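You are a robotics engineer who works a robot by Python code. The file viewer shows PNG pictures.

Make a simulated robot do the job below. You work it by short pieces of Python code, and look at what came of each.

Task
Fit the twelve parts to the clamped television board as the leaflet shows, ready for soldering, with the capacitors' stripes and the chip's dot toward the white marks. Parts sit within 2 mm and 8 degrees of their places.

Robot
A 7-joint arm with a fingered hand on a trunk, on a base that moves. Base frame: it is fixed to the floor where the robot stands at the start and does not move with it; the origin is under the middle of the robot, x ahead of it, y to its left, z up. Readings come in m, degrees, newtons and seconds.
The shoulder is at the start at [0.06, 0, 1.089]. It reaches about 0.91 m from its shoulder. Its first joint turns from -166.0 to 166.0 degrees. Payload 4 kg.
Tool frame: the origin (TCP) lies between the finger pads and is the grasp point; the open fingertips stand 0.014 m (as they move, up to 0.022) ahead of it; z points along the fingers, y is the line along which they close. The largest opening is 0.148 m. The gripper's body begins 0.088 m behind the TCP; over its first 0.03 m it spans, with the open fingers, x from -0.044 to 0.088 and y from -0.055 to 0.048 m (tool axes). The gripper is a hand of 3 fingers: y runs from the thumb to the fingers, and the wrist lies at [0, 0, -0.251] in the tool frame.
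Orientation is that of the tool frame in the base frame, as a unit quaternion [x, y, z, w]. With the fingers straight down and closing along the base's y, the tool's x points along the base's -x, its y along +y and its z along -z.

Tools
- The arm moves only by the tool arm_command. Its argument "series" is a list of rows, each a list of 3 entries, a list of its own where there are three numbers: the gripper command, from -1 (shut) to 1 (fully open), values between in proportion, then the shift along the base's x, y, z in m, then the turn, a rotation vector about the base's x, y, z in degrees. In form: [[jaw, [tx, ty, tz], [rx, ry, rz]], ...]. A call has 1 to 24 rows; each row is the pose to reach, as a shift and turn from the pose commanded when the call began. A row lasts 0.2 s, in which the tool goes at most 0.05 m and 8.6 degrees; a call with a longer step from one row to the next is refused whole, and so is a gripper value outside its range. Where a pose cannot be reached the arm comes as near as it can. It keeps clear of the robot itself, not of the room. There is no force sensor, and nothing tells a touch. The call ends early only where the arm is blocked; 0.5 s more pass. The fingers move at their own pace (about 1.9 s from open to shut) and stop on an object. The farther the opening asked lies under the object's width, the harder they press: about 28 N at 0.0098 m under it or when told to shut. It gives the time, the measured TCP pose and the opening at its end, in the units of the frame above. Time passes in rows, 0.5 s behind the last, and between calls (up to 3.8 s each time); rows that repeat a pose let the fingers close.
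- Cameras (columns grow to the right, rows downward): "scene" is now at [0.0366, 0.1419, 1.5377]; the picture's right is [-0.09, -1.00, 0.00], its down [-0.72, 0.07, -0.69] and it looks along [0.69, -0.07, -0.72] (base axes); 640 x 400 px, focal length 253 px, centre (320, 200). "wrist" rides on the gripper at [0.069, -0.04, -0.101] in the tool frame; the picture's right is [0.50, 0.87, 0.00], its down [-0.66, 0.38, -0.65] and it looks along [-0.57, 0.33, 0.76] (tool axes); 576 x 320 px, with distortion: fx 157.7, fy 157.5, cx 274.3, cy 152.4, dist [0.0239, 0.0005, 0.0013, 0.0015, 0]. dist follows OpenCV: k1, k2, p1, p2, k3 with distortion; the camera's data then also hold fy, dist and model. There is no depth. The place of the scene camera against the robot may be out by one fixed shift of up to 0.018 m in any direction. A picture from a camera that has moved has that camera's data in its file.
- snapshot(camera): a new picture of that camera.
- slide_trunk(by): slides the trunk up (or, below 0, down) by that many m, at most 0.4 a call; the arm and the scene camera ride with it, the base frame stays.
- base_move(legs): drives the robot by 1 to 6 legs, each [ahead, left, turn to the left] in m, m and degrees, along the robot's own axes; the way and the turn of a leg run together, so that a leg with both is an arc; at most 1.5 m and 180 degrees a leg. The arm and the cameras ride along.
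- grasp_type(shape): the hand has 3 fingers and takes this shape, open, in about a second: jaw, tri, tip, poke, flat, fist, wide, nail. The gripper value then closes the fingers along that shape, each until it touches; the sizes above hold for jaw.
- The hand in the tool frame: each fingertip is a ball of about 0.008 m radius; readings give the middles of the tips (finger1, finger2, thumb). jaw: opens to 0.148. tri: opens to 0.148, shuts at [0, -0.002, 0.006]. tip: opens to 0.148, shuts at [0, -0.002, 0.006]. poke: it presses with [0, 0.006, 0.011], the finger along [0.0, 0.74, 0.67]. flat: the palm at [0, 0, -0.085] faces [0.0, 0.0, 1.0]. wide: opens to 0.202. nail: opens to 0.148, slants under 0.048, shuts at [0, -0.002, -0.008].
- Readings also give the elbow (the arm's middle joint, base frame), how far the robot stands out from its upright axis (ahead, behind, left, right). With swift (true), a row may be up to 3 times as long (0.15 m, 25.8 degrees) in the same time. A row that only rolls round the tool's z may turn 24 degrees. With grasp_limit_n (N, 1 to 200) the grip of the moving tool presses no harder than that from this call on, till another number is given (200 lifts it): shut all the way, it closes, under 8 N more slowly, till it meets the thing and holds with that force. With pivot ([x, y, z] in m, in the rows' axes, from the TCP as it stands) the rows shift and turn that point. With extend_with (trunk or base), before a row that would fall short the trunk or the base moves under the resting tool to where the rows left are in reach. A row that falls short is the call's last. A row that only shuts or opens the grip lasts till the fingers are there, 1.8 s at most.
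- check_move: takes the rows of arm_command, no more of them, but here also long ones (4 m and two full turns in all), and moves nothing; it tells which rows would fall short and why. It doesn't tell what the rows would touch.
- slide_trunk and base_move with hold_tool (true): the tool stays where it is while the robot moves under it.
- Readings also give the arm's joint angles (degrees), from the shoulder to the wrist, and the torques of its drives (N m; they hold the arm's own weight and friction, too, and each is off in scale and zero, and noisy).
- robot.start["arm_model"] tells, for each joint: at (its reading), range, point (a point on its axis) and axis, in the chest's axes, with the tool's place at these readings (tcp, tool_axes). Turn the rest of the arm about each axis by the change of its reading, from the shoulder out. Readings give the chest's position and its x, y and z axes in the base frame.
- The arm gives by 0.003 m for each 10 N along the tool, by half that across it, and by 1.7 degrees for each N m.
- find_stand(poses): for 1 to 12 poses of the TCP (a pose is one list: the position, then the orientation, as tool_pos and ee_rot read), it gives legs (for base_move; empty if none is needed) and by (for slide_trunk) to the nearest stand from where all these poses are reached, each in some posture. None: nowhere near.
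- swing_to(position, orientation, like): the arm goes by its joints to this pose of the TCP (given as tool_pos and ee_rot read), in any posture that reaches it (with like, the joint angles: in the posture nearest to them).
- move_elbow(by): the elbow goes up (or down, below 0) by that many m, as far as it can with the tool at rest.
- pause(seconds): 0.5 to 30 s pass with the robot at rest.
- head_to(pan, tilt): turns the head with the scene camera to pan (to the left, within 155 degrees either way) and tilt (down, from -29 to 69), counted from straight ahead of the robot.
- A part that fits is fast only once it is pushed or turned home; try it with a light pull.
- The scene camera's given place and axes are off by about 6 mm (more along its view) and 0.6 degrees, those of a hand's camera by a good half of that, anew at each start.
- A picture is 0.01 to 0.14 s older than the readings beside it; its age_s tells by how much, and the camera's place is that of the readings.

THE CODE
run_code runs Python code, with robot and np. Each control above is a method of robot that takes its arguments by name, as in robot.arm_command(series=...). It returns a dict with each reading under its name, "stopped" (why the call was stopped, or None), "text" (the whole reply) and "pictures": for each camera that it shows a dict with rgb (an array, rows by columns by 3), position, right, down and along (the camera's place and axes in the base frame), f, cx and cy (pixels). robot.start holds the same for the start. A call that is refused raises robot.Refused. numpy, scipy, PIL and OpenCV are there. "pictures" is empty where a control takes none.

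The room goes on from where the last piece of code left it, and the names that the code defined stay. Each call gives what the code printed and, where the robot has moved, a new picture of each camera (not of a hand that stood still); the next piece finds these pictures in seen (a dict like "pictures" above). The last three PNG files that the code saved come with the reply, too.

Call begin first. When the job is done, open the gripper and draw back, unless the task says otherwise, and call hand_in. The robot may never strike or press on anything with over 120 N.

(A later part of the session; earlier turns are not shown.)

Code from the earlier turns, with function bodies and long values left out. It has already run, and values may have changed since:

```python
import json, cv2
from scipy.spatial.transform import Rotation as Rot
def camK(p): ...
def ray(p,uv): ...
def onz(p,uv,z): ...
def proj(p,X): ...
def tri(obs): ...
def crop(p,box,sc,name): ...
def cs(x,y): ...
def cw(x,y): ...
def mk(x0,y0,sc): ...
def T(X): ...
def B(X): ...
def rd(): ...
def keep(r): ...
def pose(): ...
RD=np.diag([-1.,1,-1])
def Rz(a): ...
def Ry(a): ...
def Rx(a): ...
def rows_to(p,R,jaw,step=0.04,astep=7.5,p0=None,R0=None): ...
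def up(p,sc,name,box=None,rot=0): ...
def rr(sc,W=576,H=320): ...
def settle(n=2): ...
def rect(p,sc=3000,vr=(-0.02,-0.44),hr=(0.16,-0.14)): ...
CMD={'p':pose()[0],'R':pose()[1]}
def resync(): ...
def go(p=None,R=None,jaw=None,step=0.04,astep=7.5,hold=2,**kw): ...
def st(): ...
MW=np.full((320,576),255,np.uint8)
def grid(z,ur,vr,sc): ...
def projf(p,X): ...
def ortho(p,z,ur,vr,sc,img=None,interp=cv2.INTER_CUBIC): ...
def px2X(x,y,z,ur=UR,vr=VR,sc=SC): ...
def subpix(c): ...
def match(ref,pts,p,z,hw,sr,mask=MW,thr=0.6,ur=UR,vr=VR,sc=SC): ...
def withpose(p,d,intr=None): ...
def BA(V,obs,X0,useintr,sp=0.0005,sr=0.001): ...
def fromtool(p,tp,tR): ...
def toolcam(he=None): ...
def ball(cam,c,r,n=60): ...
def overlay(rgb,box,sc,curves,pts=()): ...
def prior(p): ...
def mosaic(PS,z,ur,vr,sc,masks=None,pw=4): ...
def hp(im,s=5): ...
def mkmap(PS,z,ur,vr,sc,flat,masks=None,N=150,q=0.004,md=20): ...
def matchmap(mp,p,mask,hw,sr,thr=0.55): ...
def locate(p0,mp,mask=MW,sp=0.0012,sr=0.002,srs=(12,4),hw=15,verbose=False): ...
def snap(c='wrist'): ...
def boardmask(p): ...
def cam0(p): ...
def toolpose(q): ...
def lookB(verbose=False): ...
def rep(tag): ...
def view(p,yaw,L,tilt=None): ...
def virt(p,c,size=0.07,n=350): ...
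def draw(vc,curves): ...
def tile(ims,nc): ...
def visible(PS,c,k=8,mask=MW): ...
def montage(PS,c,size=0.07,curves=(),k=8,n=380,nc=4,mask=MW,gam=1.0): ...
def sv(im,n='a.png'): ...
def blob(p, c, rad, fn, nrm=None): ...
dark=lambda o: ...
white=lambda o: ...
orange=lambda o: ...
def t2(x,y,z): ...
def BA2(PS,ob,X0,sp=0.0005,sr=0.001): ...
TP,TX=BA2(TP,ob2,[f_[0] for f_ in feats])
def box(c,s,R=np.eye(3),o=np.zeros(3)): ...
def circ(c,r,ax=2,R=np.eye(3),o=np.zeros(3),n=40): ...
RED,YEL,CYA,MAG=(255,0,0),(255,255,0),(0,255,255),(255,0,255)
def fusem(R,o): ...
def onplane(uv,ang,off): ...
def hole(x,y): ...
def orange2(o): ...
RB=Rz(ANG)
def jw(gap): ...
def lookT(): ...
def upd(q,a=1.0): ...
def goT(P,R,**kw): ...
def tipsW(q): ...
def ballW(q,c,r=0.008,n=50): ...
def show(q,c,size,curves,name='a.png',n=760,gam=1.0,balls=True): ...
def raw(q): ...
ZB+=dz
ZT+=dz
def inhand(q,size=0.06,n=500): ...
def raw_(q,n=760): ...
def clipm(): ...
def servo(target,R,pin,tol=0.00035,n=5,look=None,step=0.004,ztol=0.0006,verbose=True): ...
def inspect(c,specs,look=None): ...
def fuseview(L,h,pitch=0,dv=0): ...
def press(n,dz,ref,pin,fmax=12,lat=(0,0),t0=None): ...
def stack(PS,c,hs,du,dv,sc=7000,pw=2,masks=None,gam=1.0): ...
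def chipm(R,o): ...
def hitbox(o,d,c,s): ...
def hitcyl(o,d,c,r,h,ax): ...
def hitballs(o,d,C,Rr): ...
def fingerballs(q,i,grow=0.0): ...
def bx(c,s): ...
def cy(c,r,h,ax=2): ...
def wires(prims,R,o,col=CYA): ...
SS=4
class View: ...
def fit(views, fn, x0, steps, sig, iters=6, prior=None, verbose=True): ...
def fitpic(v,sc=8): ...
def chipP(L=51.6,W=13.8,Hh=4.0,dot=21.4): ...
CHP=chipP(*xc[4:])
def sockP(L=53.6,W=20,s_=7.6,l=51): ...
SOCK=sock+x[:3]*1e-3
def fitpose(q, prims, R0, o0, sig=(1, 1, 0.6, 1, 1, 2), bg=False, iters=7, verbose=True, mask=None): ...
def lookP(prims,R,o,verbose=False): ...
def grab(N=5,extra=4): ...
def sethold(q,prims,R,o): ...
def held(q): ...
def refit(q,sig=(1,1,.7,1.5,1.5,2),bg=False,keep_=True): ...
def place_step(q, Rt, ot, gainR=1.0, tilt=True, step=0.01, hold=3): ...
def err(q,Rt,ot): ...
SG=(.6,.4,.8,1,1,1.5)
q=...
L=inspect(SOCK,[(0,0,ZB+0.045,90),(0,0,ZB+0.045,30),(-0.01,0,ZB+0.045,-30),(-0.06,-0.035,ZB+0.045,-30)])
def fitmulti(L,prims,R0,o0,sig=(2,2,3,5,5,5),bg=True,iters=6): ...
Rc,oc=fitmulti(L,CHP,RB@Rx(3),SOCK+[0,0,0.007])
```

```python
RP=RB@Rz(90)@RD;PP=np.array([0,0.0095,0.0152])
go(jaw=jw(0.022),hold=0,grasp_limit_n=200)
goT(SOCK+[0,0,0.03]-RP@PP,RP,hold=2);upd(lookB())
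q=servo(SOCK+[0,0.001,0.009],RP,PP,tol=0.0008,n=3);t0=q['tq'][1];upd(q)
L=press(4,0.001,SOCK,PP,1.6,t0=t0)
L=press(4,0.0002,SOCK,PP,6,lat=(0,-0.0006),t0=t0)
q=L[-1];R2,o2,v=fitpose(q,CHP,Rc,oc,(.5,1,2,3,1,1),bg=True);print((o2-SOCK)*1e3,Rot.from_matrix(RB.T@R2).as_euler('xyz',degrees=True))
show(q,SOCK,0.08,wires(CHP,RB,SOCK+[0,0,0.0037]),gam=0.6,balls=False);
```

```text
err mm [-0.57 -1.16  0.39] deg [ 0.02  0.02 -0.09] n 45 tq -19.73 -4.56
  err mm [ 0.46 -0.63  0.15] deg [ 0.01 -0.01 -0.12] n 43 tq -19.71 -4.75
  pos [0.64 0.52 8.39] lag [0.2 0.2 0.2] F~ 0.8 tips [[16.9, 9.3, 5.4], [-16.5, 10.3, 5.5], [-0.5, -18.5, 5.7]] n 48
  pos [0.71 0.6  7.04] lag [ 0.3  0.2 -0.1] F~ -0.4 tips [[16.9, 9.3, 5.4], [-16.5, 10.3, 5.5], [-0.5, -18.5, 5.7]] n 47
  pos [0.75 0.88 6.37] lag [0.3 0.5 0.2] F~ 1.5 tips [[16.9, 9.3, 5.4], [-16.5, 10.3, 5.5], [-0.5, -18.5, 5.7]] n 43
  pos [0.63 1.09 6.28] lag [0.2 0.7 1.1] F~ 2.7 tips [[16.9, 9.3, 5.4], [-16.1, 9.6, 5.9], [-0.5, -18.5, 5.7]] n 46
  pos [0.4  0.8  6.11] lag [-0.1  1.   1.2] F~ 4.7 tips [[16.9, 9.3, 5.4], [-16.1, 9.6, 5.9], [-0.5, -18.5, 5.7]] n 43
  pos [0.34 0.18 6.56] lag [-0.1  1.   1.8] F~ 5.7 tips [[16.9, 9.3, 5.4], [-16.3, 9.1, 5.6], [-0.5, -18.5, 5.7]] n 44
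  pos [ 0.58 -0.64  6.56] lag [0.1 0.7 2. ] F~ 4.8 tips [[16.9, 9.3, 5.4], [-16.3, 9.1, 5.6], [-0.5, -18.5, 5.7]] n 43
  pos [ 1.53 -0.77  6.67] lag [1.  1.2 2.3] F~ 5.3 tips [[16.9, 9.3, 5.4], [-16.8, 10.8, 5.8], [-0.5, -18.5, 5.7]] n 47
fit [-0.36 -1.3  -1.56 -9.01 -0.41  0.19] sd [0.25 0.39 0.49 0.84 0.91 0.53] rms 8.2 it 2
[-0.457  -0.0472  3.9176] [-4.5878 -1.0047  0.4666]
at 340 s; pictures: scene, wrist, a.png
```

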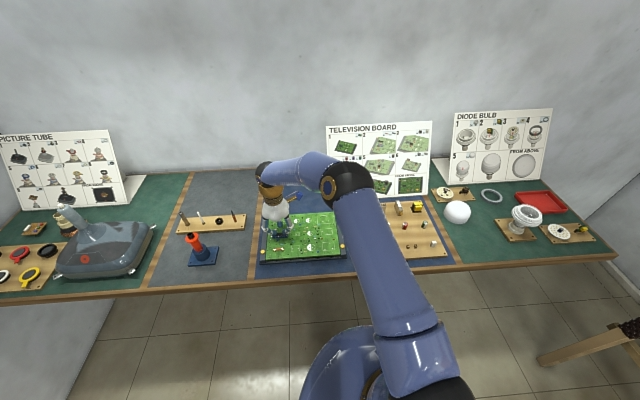

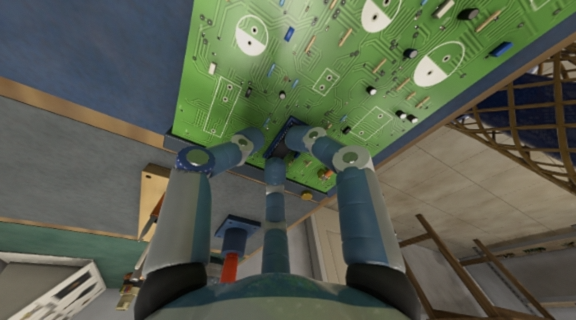

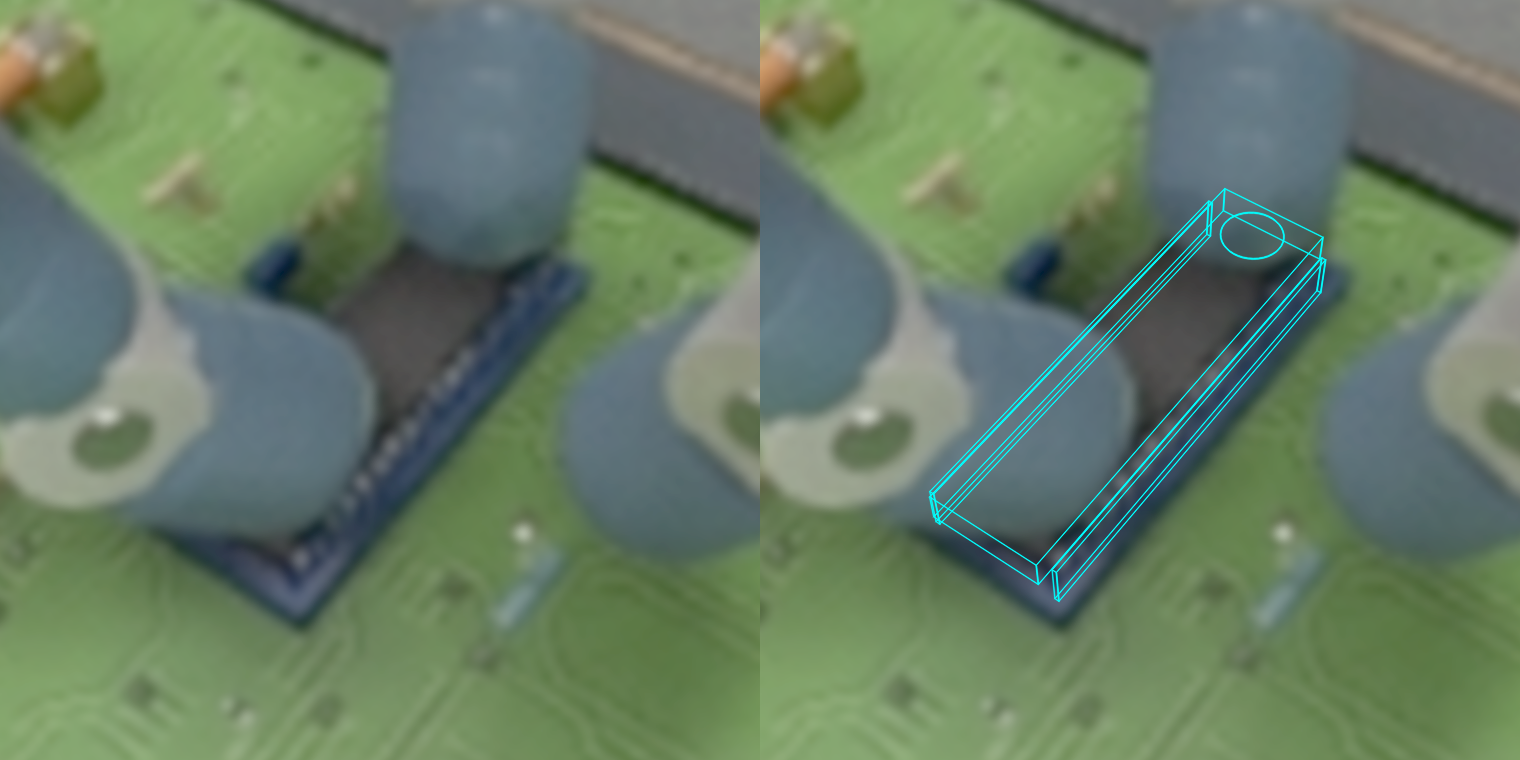

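```python
go(CMD['p']+[0,0,0.03],step=0.006,hold=0);go(jaw=0.6,hold=0)
CS=[(0,0,ZB+0.045,90),(0,0,ZB+0.045,30),(-0.01,0,ZB+0.045,-30),(-0.06,-0.035,ZB+0.045,-30)]
L=inspect(SOCK,CS)
Rc,oc=fitmulti(L,CHP,Rc,oc);print((oc-SOCK)*1e3,Rot.from_matrix(RB.T@Rc).as_euler('xyz',degrees=True))
sv(tile([virt(q,SOCK,0.07,600)['rgb'] for q in L],2))
```

```text
fit [ 0.   -0.18 -0.06 -0.    0.1  -0.23] sd [0.06 0.06 0.09 0.25 0.42 0.17] rms 7.6 it 0
[-0.0988  1.0723  5.415 ] [ 4.4186 -0.4228 -0.0806]
at 351 s; pictures: scene, wrist, a.png
```

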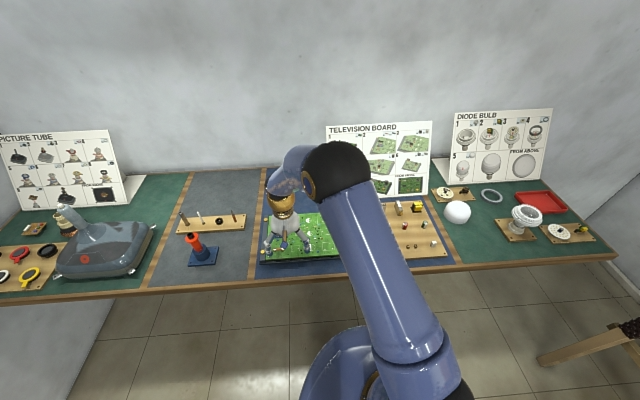

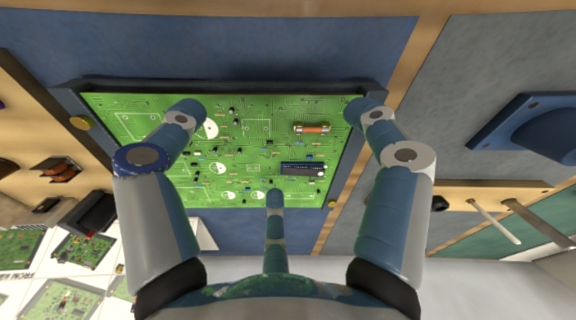

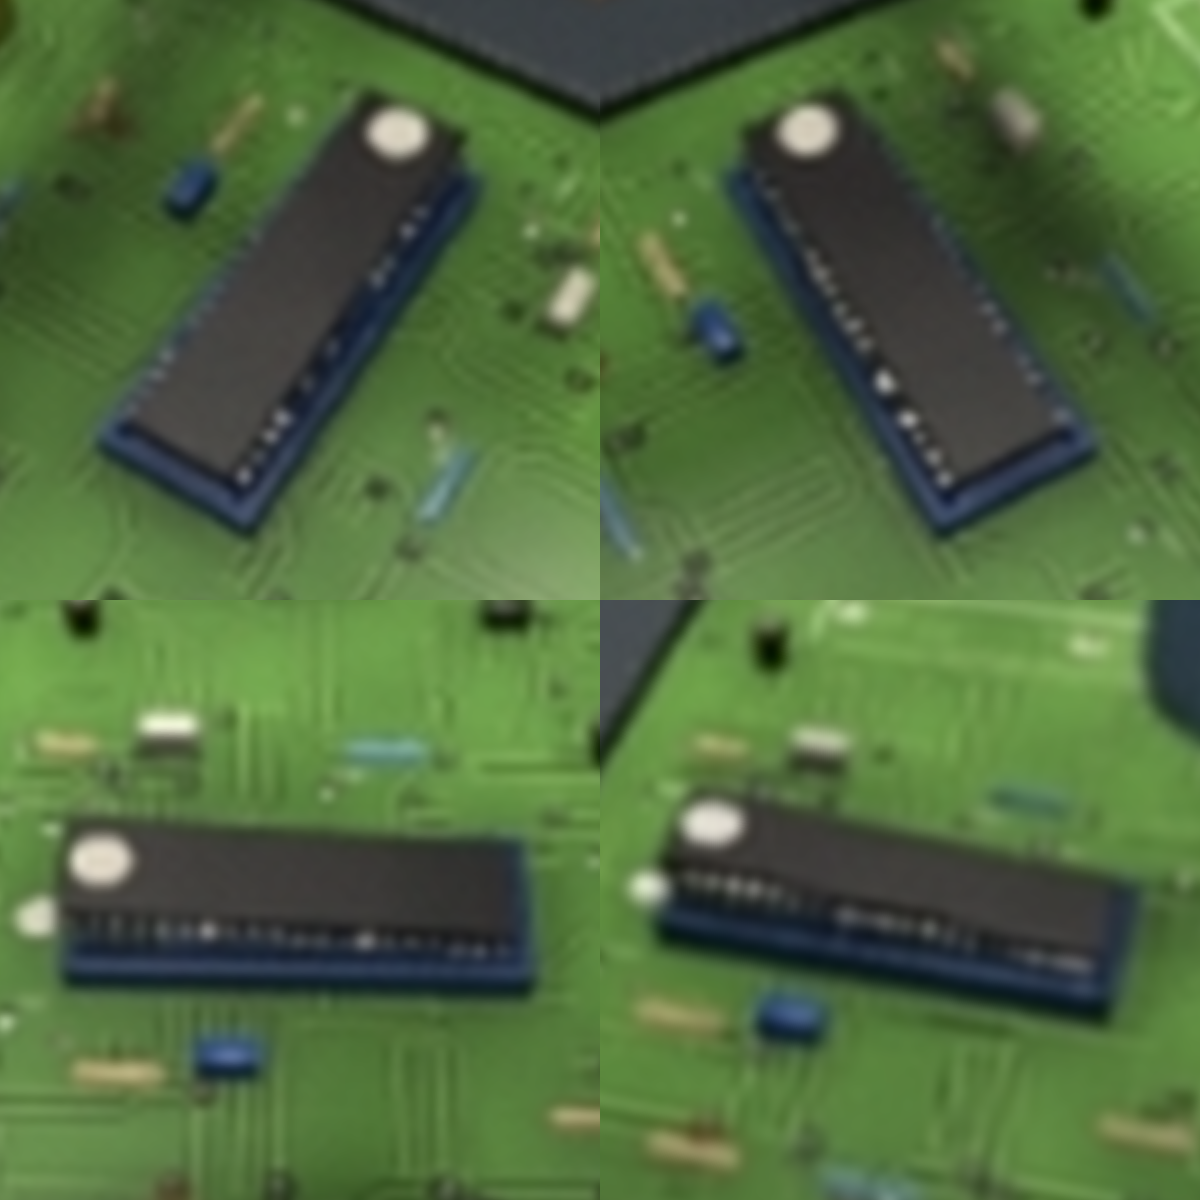

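```python
RP=RB@Rz(60)@RD;r_=0.033;PP=np.array([-r_*.866,r_*.5,0.006])
go(jaw=jw(2*(r_-0.008)),hold=0)
tg=SOCK+RB@np.array([0,0.0267+0.0095+0.002,0]);tg[2]=ZB+0.0122
goT(tg+[0,0,0.02]-RP@PP,RP,hold=2);upd(lookB())
q=servo(tg,RP,PP,tol=0.001,n=2);print(q['tips'])
ims=[]
for k in range(9):
    go(CMD['p']+[0,-0.0008,0],hold=2);q=lookB()
    R2,o2,v=fitpose(q,CHP,Rc,oc,(.3,1,1,3,.5,.5),bg=True,verbose=False)
    dot=(o2+R2@[0,0.02133,0]-SOCK)*1e3
    print(((q['P']+q['R']@PP-SOCK)*1e3).round(1),'chip',((o2-SOCK)*1e3).round(2),'dot',dot.round(2),Rot.from_matrix(RB.T@R2).as_euler('xyz',degrees=True).round(1),q['tips'][1])
    ims.append(virt(q,SOCK,0.07,500)['rgb'])
    if dot[2]<5.2: break
sv(tile(ims[-6:],3))
```

```text
err mm [-1.05 -0.69 -0.25] deg [-0.03  0.04 -0.01] n 27 tq -19.75 -4.69
  err mm [-0.63  0.9   0.1 ] deg [ 0.02  0.01 -0.01] n 27 tq -19.55 -4.44
[[0.0283, 0.016, 0.0059], [-0.0273, 0.0163, 0.0059], [-0.0007, -0.0329, 0.0055]]
[ 1.  38.   7.4] chip [-0.06  0.94  5.41] dot [ 0.17 22.18  7.39] [ 5.3 -0.4  0.1] [-0.0273, 0.0163, 0.0059]
[ 1.  37.1  7.1] chip [-0.04  0.97  5.61] dot [ 0.29 22.23  7.36] [ 4.7 -0.5 -0.2] [-0.0273, 0.0163, 0.0059]
[ 1.  35.6  7. ] chip [-0.04  0.67  5.69] dot [ 0.23 21.9   7.71] [ 5.4 -0.2  0. ] [-0.0273, 0.0163, 0.0059]
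[ 2.  34.7  7.8] chip [ 0.2  -0.58  4.33] dot [ 0.52 20.75  4.75] [ 1.1 -0.5 -0.1] [-0.0273, 0.0163, 0.0059]
at 361 s; pictures: scene, wrist, a.png
```

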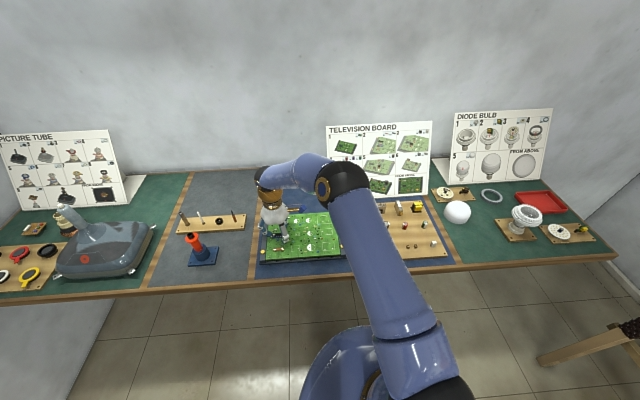

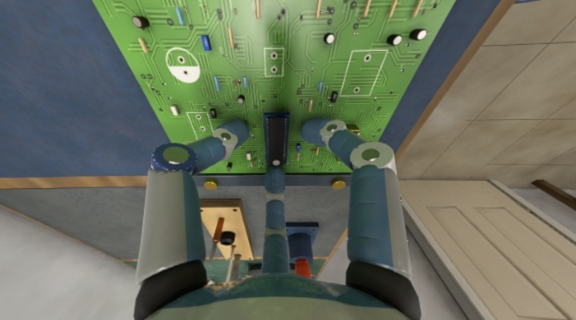

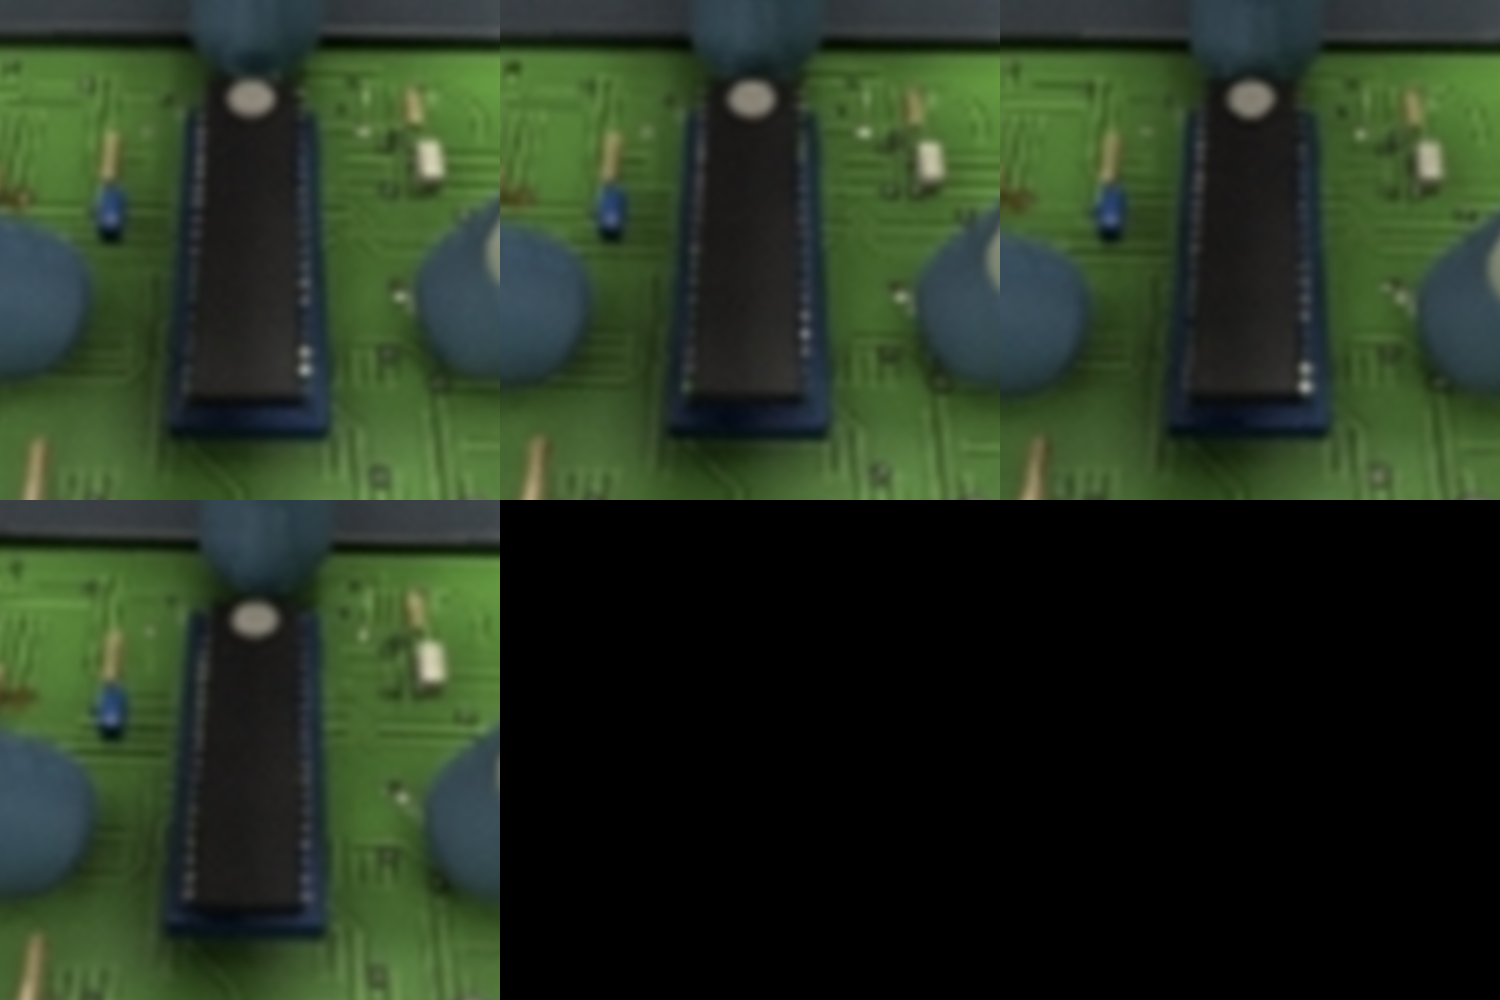

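```python
go(CMD['p']+[0,0.001,0],hold=0);go(CMD['p']+[0,0,0.025],step=0.008,hold=0)
RP=RB@Rz(90)@RD;PP=np.array([0,0.0095,0.0152]);go(jaw=jw(0.022),hold=0)
goT(SOCK+[0,0,0.02]-RP@PP,RP,hold=2);upd(lookB())
q=servo(SOCK+[0,0,0.0065],RP,PP,tol=0.0008,n=3);upd(q)
L=press(10,0.0013,SOCK,PP,18)
go(CMD['p']+[0,0,0.035],step=0.006,hold=0);go(jaw=0.6,hold=0)
L=inspect(SOCK,CS)
Rc,oc=fitmulti(L,CHP,RB,SOCK+[0,0,0.004]);print((oc-SOCK)*1e3,Rot.from_matrix(RB.T@Rc).as_euler('xyz',degrees=True))
sv(tile([virt(q,SOCK,0.07,600)['rgb'] for q in L],2))
```

```text
err mm [ 0.44 -1.   -0.61] deg [-0.22 -0.08 -0.14] n 46 tq -19.9 -4.45
  err mm [ 0.64  0.64 -0.32] deg [ 0.   -0.06  0.22] n 46 tq -19.55 -4.6
  err mm [ 0.68 -0.2   0.42] deg [ 0.04 -0.07  0.21] n 46 tq -19.23 -4.65
  pos [-0.06  0.2   5.1 ] lag [-0.7  0.4 -0.5] F~ -0.1 tips [[15.2, 9.3, 6.4], [-16.0, 8.7, 5.8], [0.3, -19.0, 6.1]] n 43
  pos [0.05 0.37 4.79] lag [-0.6  0.6  0.5] F~ -0.5 tips [[15.2, 9.3, 6.4], [-16.0, 8.7, 5.8], [0.3, -19.0, 6.1]] n 45
  pos [0.16 0.44 3.58] lag [-0.5  0.6  0.6] F~ 1.2 tips [[15.2, 9.3, 6.4], [-16.0, 8.7, 5.8], [0.3, -19.0, 6.1]] n 45
  pos [-0.02  0.5   3.9 ] lag [-0.7  0.7  2.2] F~ 3.0 tips [[15.2, 9.3, 6.4], [-16.0, 8.7, 5.8], [0.3, -19.0, 6.1]] n 44
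  pos [-0.67  0.47  3.86] lag [-1.3  0.7  3.4] F~ 6.6 tips [[15.2, 9.3, 6.4], [-16.0, 8.7, 5.8], [0.3, -19.0, 6.1]] n 42
  pos [-0.24  0.45  3.38] lag [-0.9  0.6  4.3] F~ 8.8 tips [[15.2, 9.0, 4.5], [-15.7, 10.0, 4.6], [0.3, -19.0, 6.1]] n 43
  pos [-0.33  0.64  3.32] lag [-1.   0.8  5.5] F~ 11.5 tips [[15.2, 9.0, 4.5], [-15.7, 10.0, 4.6], [0.3, -19.0, 6.1]] n 42
  pos [-0.33  0.57  3.84] lag [-1.   0.8  7.3] F~ 14.2 tips [[15.7, 9.0, 5.5], [-16.3, 8.9, 6.5], [0.3, -19.0, 6.1]] n 43
  pos [-0.44  0.36  3.42] lag [-1.1  0.5  8.2] F~ 16.5 tips [[15.1, 8.6, 3.9], [-15.9, 9.2, 5.3], [0.3, -19.0, 6.1]] n 43
  pos [0.16 0.38 3.54] lag [-0.5  0.6  9.6] F~ 18.9 tips [[16.4, 10.1, 5.7], [-15.9, 10.3, 5.6], [0.3, -19.0, 6.1]] n 45
fit [ 0.04  0.11 -0.01  0.44  0.38 -0.02] sd [0.07 0.07 0.1  0.26 0.47 0.18] rms 7.2 it 2
[0.0399 0.106  3.9889] [ 0.4343  0.388  -0.0155]
at 387 s; pictures: scene, wrist, a.png
```

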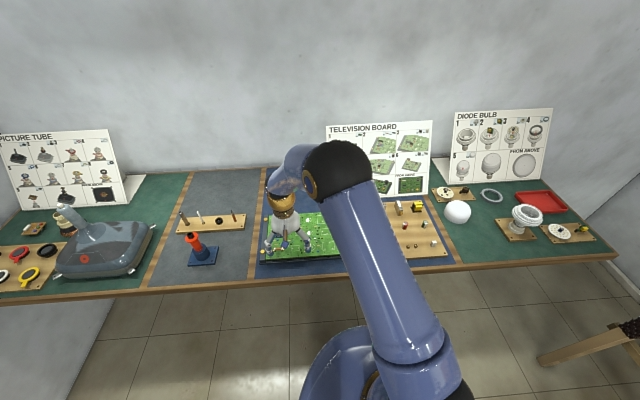

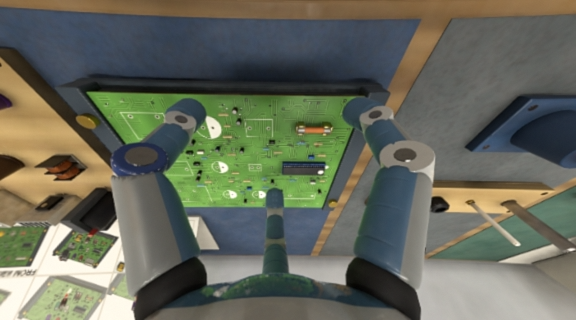

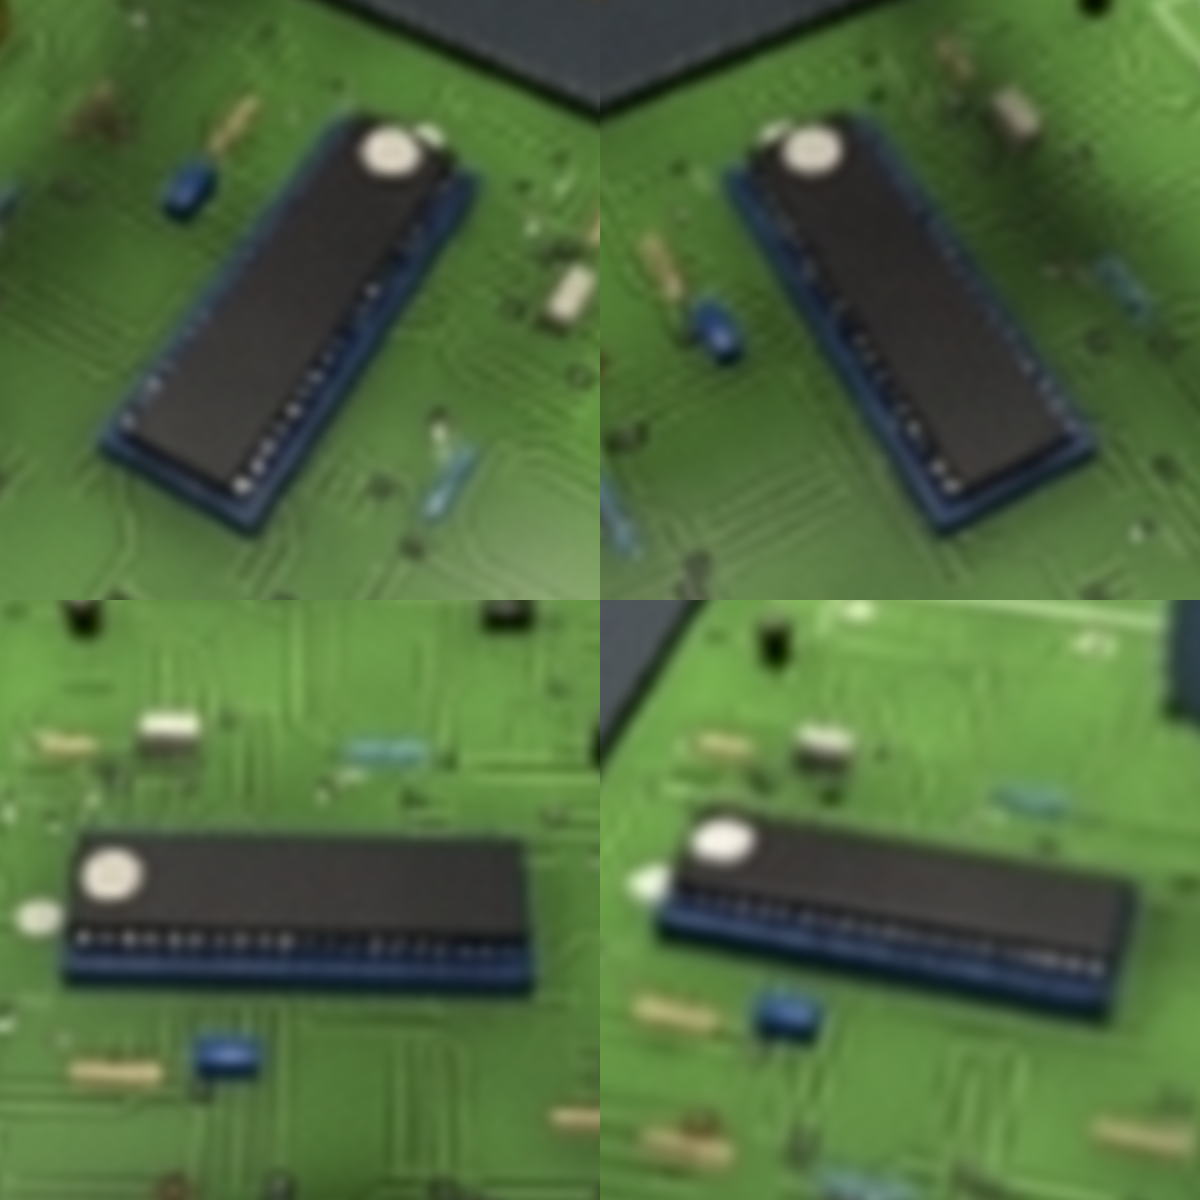

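```python
def slot(i,j): return np.array([0.6708,-0.1996,ZT])+RB@np.array([0.084*i,0.0745*(1-j),0])
print([slot(i,j) for i in range(3) for j in range(4)])
sv(montage(TP,slot(1,0)+[0,0,0.01],0.055,k=12,gam=0.6),'a.png')
sv(montage(TP,slot(0,3)+[0,0,0.01],0.05,k=12,gam=0.8),'b.png')
```

```text
[array([ 0.6718, -0.1251,  0.776 ]), array([ 0.6708, -0.1996,  0.776 ]), array([ 0.6698, -0.2741,  0.776 ]), array([ 0.6688, -0.3486,  0.776 ]), array([ 0.7558, -0.1262,  0.776 ]), array([ 0.7548, -0.2007,  0.776 ]), array([ 0.7538, -0.2752,  0.776 ]), array([ 0.7528, -0.3497,  0.776 ]), array([ 0.8398, -0.1274,  0.776 ]), array([ 0.8388, -0.2019,  0.776 ]), array([ 0.8378, -0.2764,  0.776 ]), array([ 0.8368, -0.3508,  0.776 ])]
at 387 s; pictures: a.png, b.png
```

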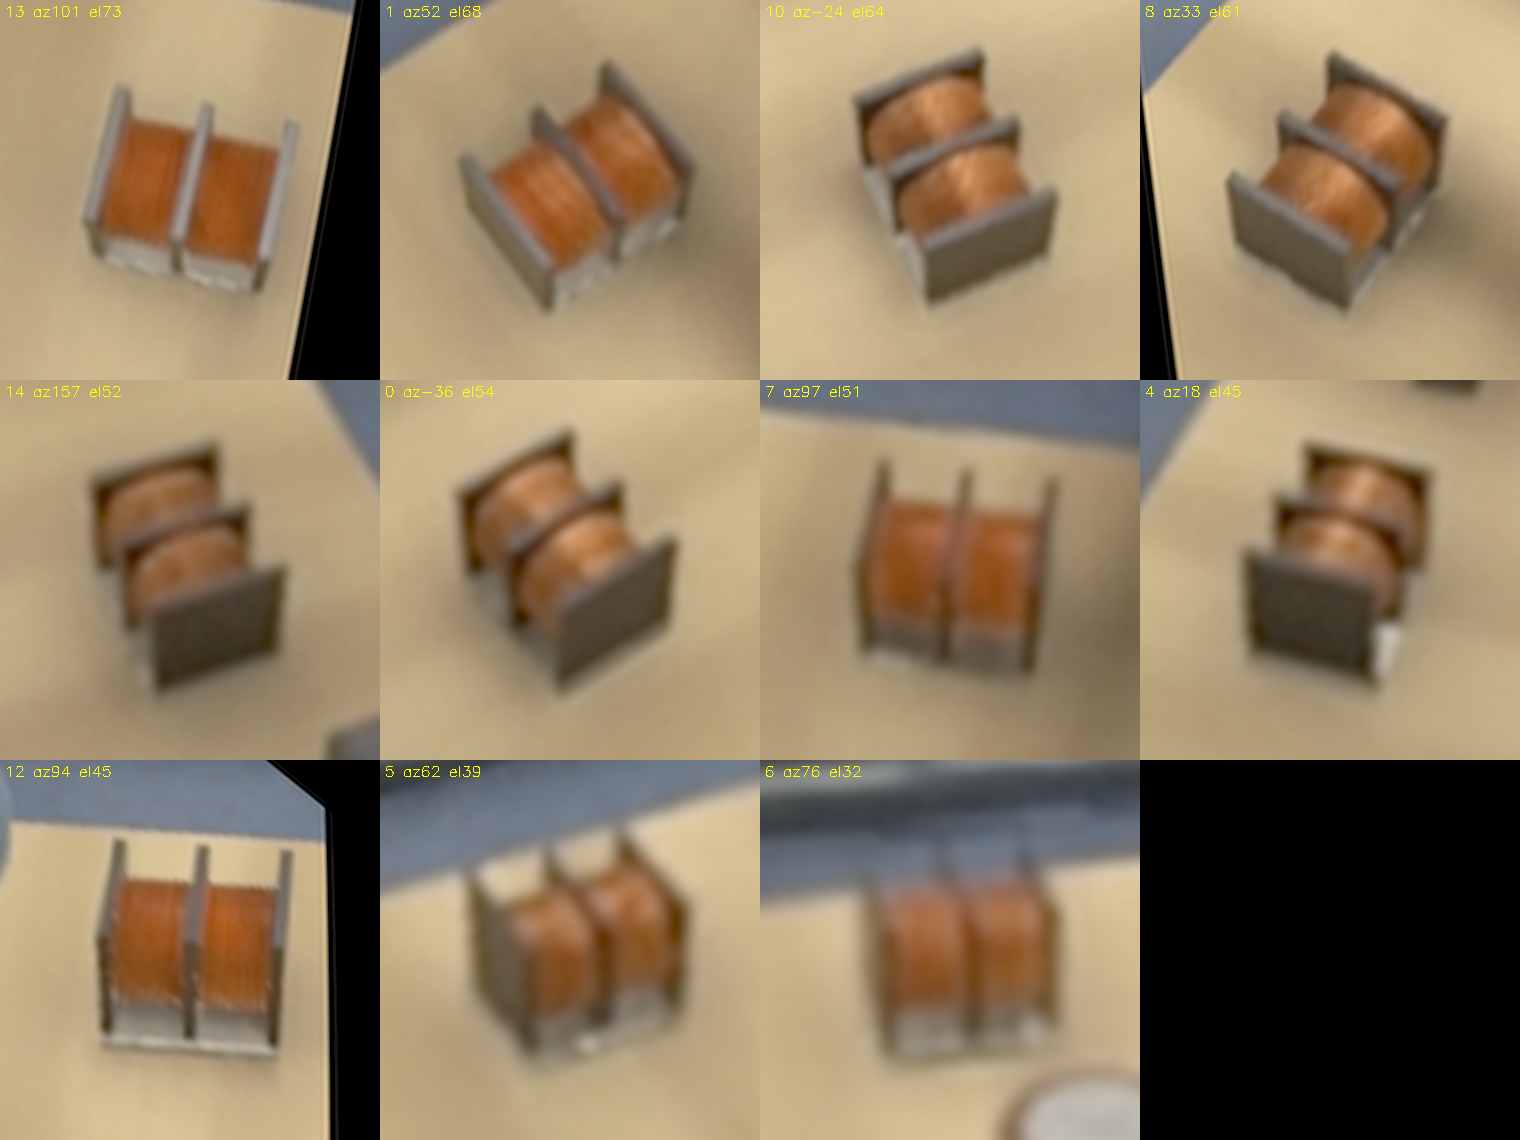

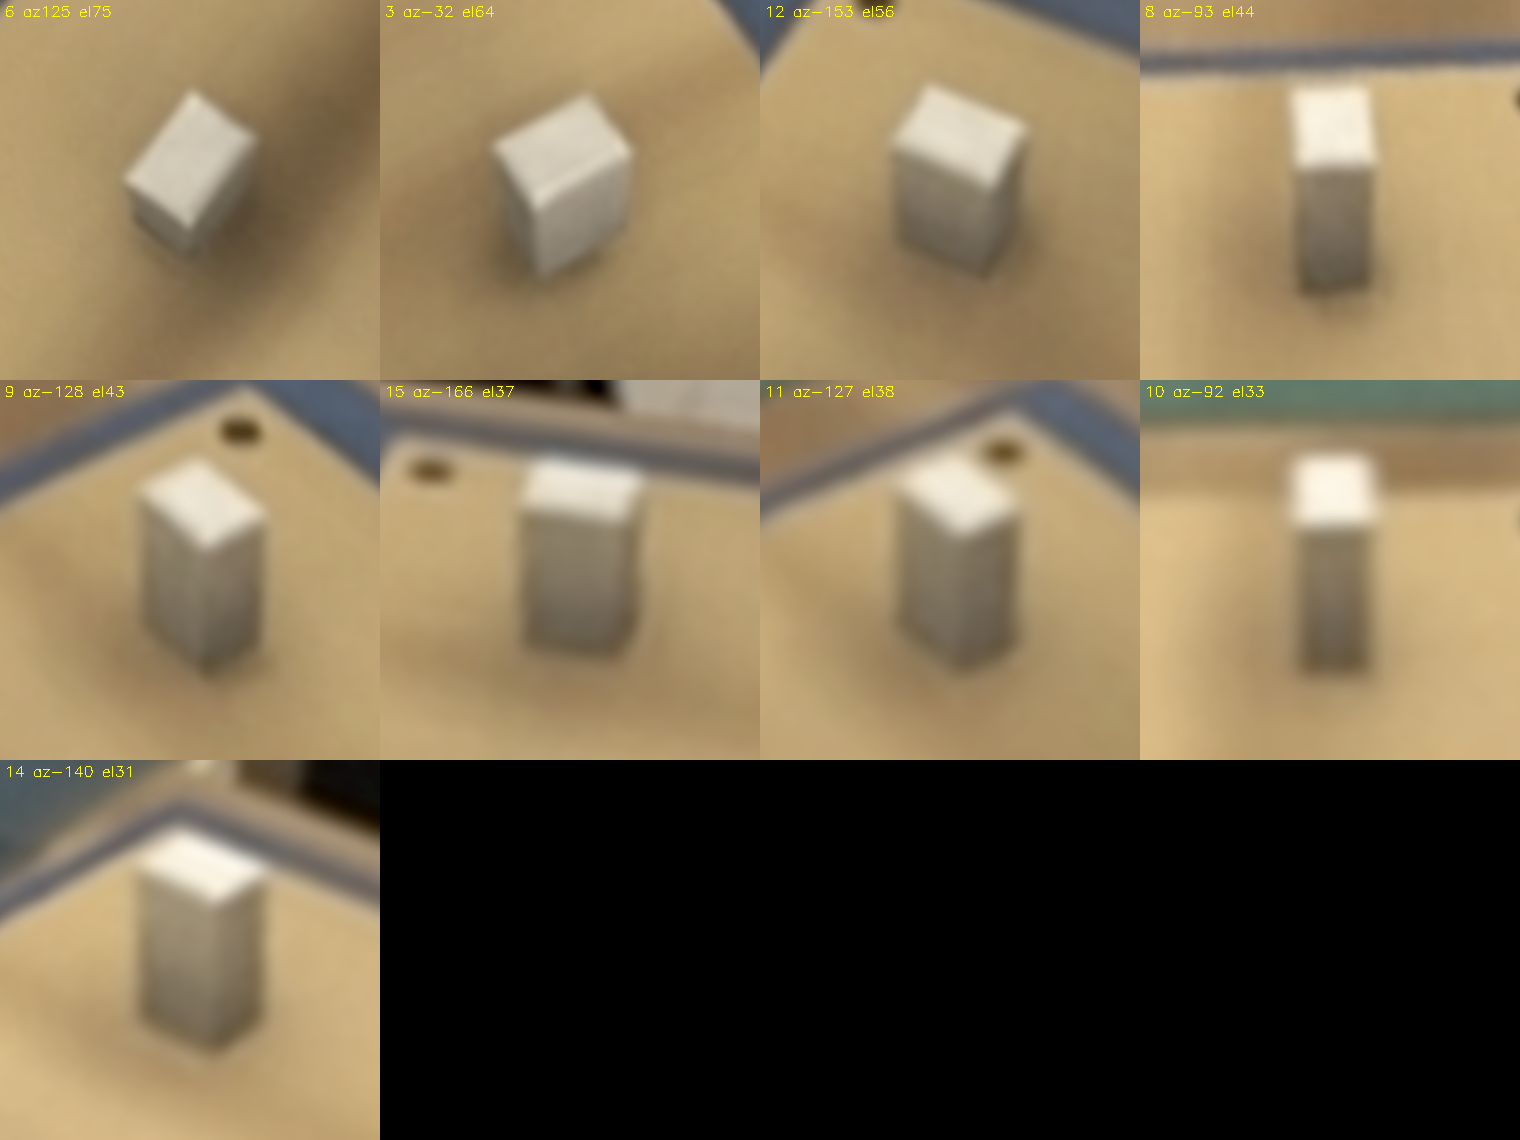

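```python
def chokeP(L=26,W=20,Hh=22,t=1.7,r=9,zc=12,hb=2.5):
    return [bx([0,0,hb/2],[W,L,hb])]+[bx([0,y,(Hh+hb)/2],[W,t,Hh-hb]) for y in(-(L-t)/2,0,(L-t)/2)]+[cy([0,0,zc],r,L-2*t,1)]
def xtalP(L=14,W=10,Hh=22): return [bx([0,0,Hh/2],[W,L,Hh])]
PART={}
def fitpart(name,Pf,dims,o0,yaw,k=9,sigd=2,iters=5,PS=None,zsig=0.3):
    PS=PS or TP;x=np.r_[0,0,0,0,dims];n=len(dims);x00=x.copy()
    fn=lambda x,i:(Pf(*x[4:]),RB@Rz(yaw+x[3]),o0+x[:3]*1e-3)
    for it in(iters,3):
        vs=[View(PS[i],*fn(x,0),False,MW) for i in visible(PS,o0+[0,0,0.012],k)]
        x,sd=fit(vs,fn,x,[.25,.25,.25,.8]+[.35]*n,[3,3,zsig,3]+[sigd]*n,it,prior=x00)
    pr,R,o=fn(x,0);PART[name]=dict(prims=pr,R=R,o=o,dims=x[4:]);print(name,o,'yaw',yaw+x[3])
    return vs
vs=fitpart('choke',chokeP,[26,20,22,1.7,9,12,2.5],slot(1,0),90)
sv(tile([cv2.resize(fitpic(v),(700,350)) for v in vs[:6]],2),'a.png')
vs=fitpart('xtal',xtalP,[14,10,22],slot(0,3),0)
sv(tile([cv2.resize(fitpic(v),(600,300)) for v in vs[:6]],2),'b.png')
```

```text
fit [ 0.8  -0.89  0.38 -0.31 25.62 19.46 21.85  1.91  8.88 11.63  1.71] sd [0.02 0.03 0.12 0.1  0.06 0.07 0.14 0.04 0.06 0.15 0.18] rms 7.0 it 4
fit [ 0.8  -0.89  0.54 -0.31 25.6  19.49 21.7   1.91  8.89 11.45  1.58] sd [0.02 0.03 0.12 0.1  0.07 0.07 0.14 0.04 0.06 0.15 0.19] rms 7.1 it 2
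choke [ 0.7566 -0.1271  0.7765] yaw 89.69017211403431
fit [-0.38  1.15 -0.58  0.2  14.18  9.68 23.56] sd [0.05 0.06 0.16 0.45 0.1  0.08 0.17] rms 7.2 it 4
fit [-0.37  1.15 -0.74  0.79 14.08  9.7  23.68] sd [0.05 0.06 0.16 0.42 0.09 0.08 0.17] rms 7.3 it 2
xtal [ 0.6684 -0.3474  0.7753] yaw 0.7906258530264769
at 387 s; pictures: a.png, b.png
```

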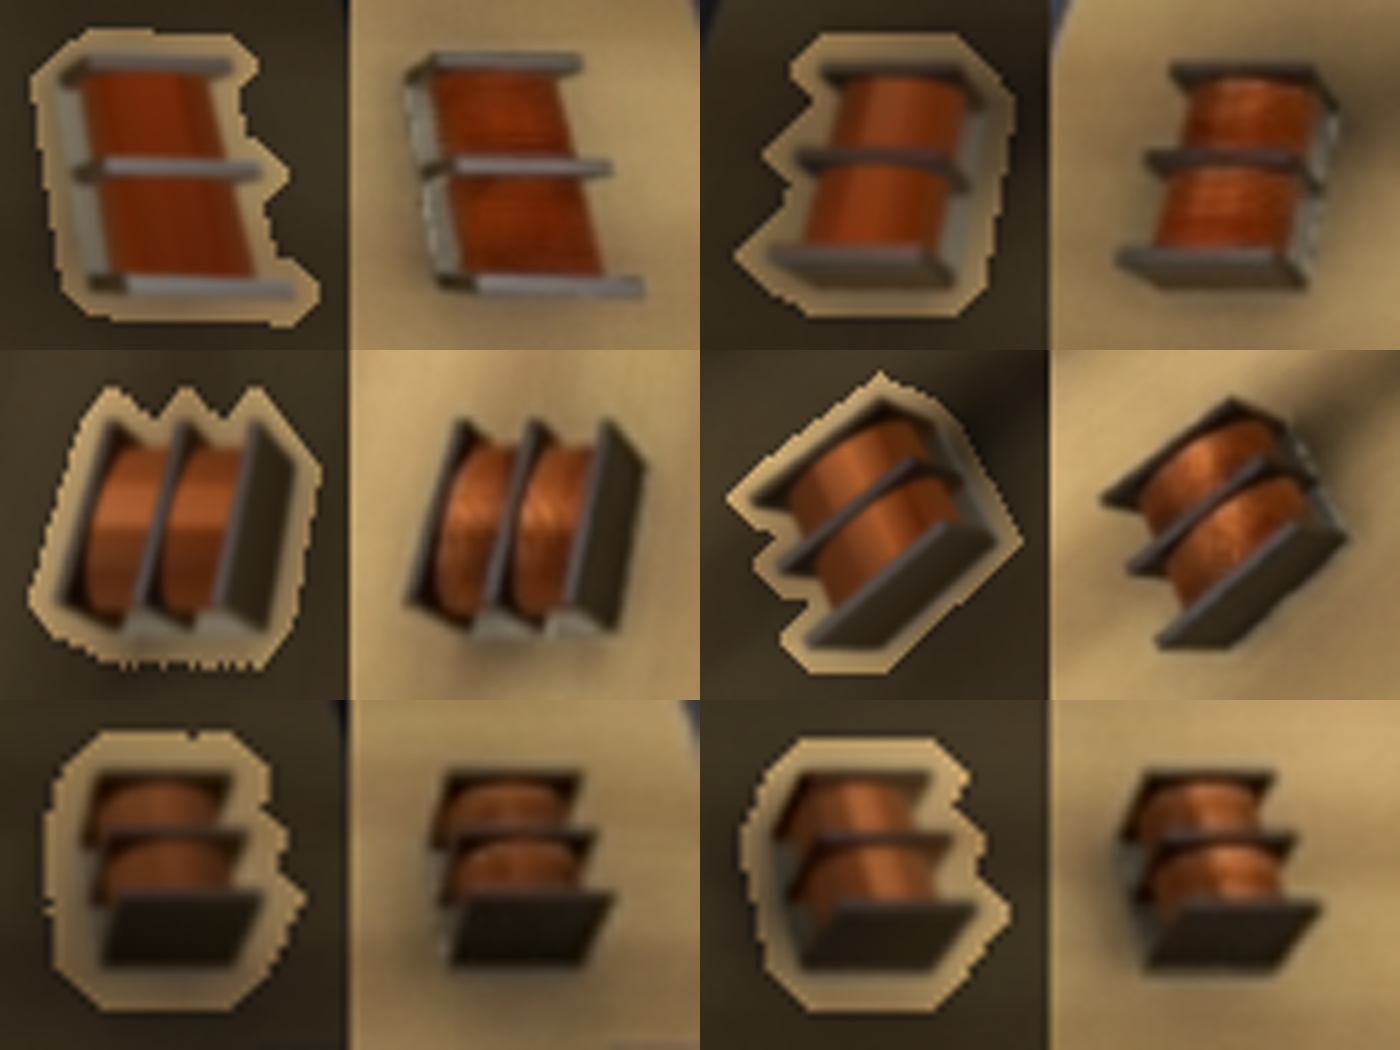

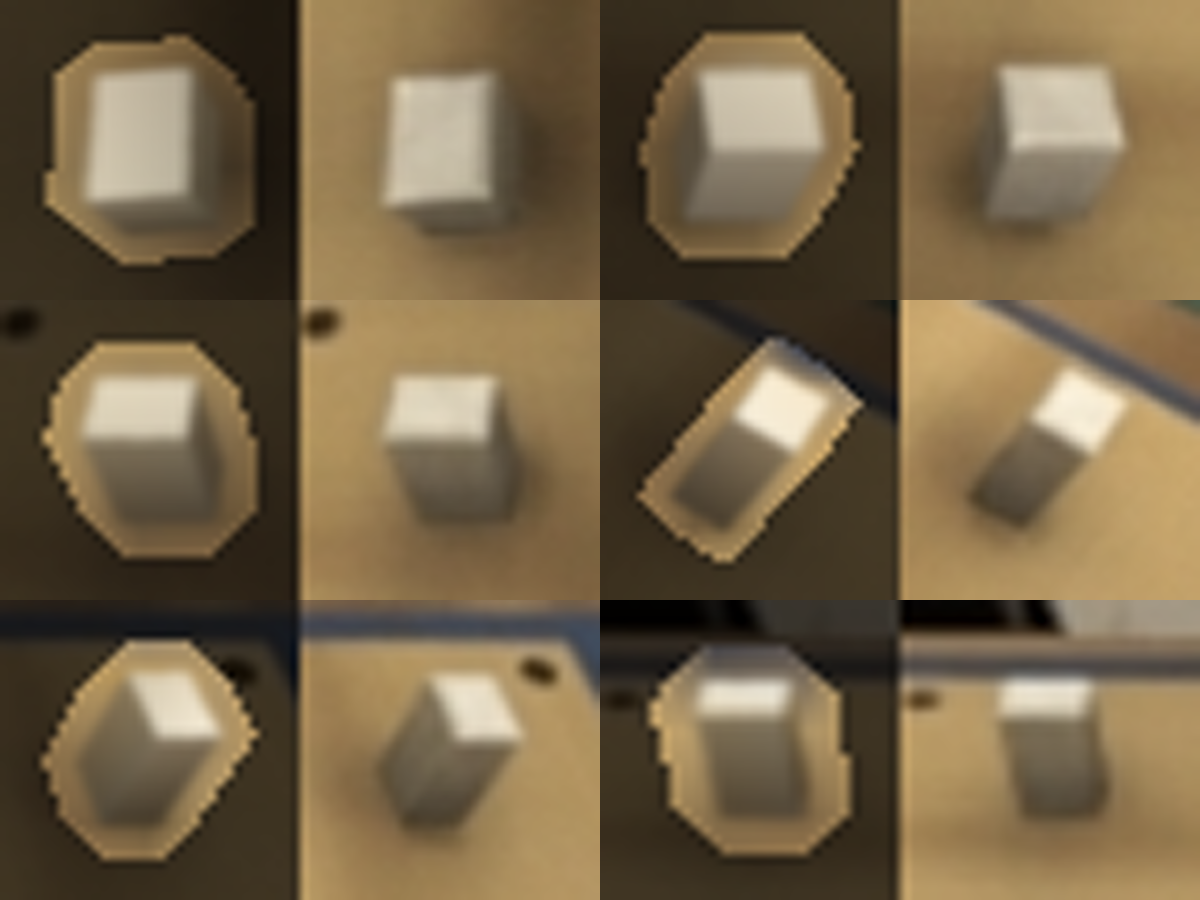

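```python
GAM={'g':1.0,'s':0.62}
def _design(s,prims,R,o,labs=None):
    lab,t=s.labels(prims,R,o);lab=lab.reshape(s.h*SS,s.w*SS)
    if labs is None: labs=[l for l in np.unique(lab)]
    cols=[]
    for l in labs:
        m=cv2.resize(cv2.GaussianBlur((lab==l).astype(np.float32),(0,0),GAM['s']*SS),(s.w,s.h),interpolation=cv2.INTER_AREA)[s.ok]
        if l==-1:
            cols+=[m[:,None],m[:,None]*s.Bg*0.5]
            if s.tex is not None: cols.append(m[:,None]*s.tex**GAM['g']*3)
        else: cols.append(np.c_[m*3,m*s.X,m*s.Y])
    return np.hstack(cols),labs
View.design=_design
def fit(views,fn,x0,steps,sig,iters=6,prior=None,verbose=True):
    x=np.array(x0,float);x0=x.copy() if prior is None else np.array(prior,float);n=len(x);sig=np.array(sig,float);G=GAM['g']
    for it in range(iters):
        Hh=np.diag(1/sig**2);g=(x0-x)/sig**2;rms=[]
        for i,v in enumerate(views):
            A,labs=v.design(*fn(x,i));y0=v.img[v.ok]+8;y=(y0/128)**G*128;sc=1/(G*(np.maximum(y0,35)/128)**(G-1));w=np.ones(len(y));I_=0.002*np.eye(A.shape[1])
            for _ in range(3):
                Ns=[];C=np.zeros((A.shape[1],3))
                for c in range(3):
                    Aw=A*(w*sc[:,c]**2)[:,None];Ni=np.linalg.inv(Aw.T@A+I_);Ns.append((Ni,Aw));C[:,c]=Ni@(Aw.T@y[:,c])
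                res=(y-A@C)*sc;e=np.linalg.norm(res,axis=1);wl=w;w=1/(1+(e/20)**2)
            rms.append(np.sqrt((w*e*e).mean()));v.pred=(np.maximum(A@C,0)/128)**(1/G)*128-8;v.rms=rms[-1]
            J=[]
            for k in range(n):
                dx=np.zeros(n);dx[k]=steps[k]
                D=(v.design(*fn(x+dx,i),labs)[0]-v.design(*fn(x-dx,i),labs)[0])@C/(2*steps[k])
                for c in range(3): D[:,c]-=A@(Ns[c][0]@(Ns[c][1].T@D[:,c]))
                J.append((D*sc).ravel())
            J=np.array(J).T;W=np.repeat(wl,3)/(28.**2)
            Hh+=J.T@(J*W[:,None]);g+=J.T@(W*res.ravel())
        dx=np.linalg.solve(Hh,g);x+=dx*1.2
        if np.all(abs(dx)<np.array(steps)*0.1): break
    sd=np.sqrt(np.diag(np.linalg.inv(Hh)))
    if verbose: print('fit',x.round(2),'sd',sd.round(2),'rms',np.round(np.mean(rms),2),'it',it)
    return x,sd
P_=PART['choke'];Q_=PART['xtal']
for g_,s_ in((1,.5),(1.6,.5),(2.2,.5),(2.2,.62),(1.6,.62)):
    GAM.update(g=g_,s=s_);print(g_,s_)
    for pt,Pf,k in((P_,chokeP,3),(Q_,xtalP,3)):
        vs=[View(TP[i],pt['prims'],pt['R'],pt['o'],False,MW) for i in visible(TP,pt['o']+[0,0,.012],6)]
        fit(vs,lambda x,i:(Pf(*x[1:],*pt['dims'][k:]),pt['R'],pt['o']+[0,0,x[0]*1e-3]),np.r_[0,pt['dims'][:k]],[.3]*4,[2]*4,3)
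```

```text
1 0.5
fit [-0.14 25.6  19.55 21.74] sd [0.08 0.05 0.06 0.11] rms 7.14 it 1
fit [-0.56 13.95  9.67 24.19] sd [0.3  0.09 0.08 0.31] rms 6.93 it 2
1.6 0.5
fit [-0.27 25.65 19.69 21.94] sd [0.08 0.05 0.06 0.11] rms 7.01 it 2
fit [-0.62 13.83  9.59 24.27] sd [0.31 0.09 0.08 0.32] rms 7.02 it 2
2.2 0.5
fit [-0.36 25.67 19.86 22.13] sd [0.08 0.05 0.06 0.11] rms 6.95 it 2
fit [-0.69 13.71  9.5  24.37] sd [0.32 0.08 0.08 0.33] rms 7.18 it 2
2.2 0.62
fit [-0.42 25.67 19.93 22.22] sd [0.09 0.06 0.06 0.12] rms 6.94 it 2
fit [-0.8  13.68  9.45 24.49] sd [0.35 0.09 0.08 0.35] rms 7.05 it 2
1.6 0.62
fit [-0.3  25.64 19.74 21.98] sd [0.08 0.06 0.07 0.12] rms 6.97 it 2
fit [-0.73 13.8   9.55 24.36] sd [0.34 0.1  0.09 0.34] rms 6.88 it 2
at 387 s; pictures: none, as the robot has not moved
```

```python
GAM.update(g=1.7,s=0.58)
sv(montage(TP,slot(2,0)+[0,0,0.025],0.10,k=8,gam=0.45,n=400),'a.png')
sv(np.vstack([montage(TP,slot(2,1)+[0,0,0.02],0.07,k=8,gam=0.8,n=380),montage(TP,slot(2,2)+[0,0,0.015],0.085,k=8,gam=0.8,n=380)]),'b.png')
sv(montage(TP,slot(2,3)+[0,0,0.015],0.07,k=8,gam=0.6,n=400),'c.png')
```

```text
at 387 s; pictures: a.png, b.png, c.png
```

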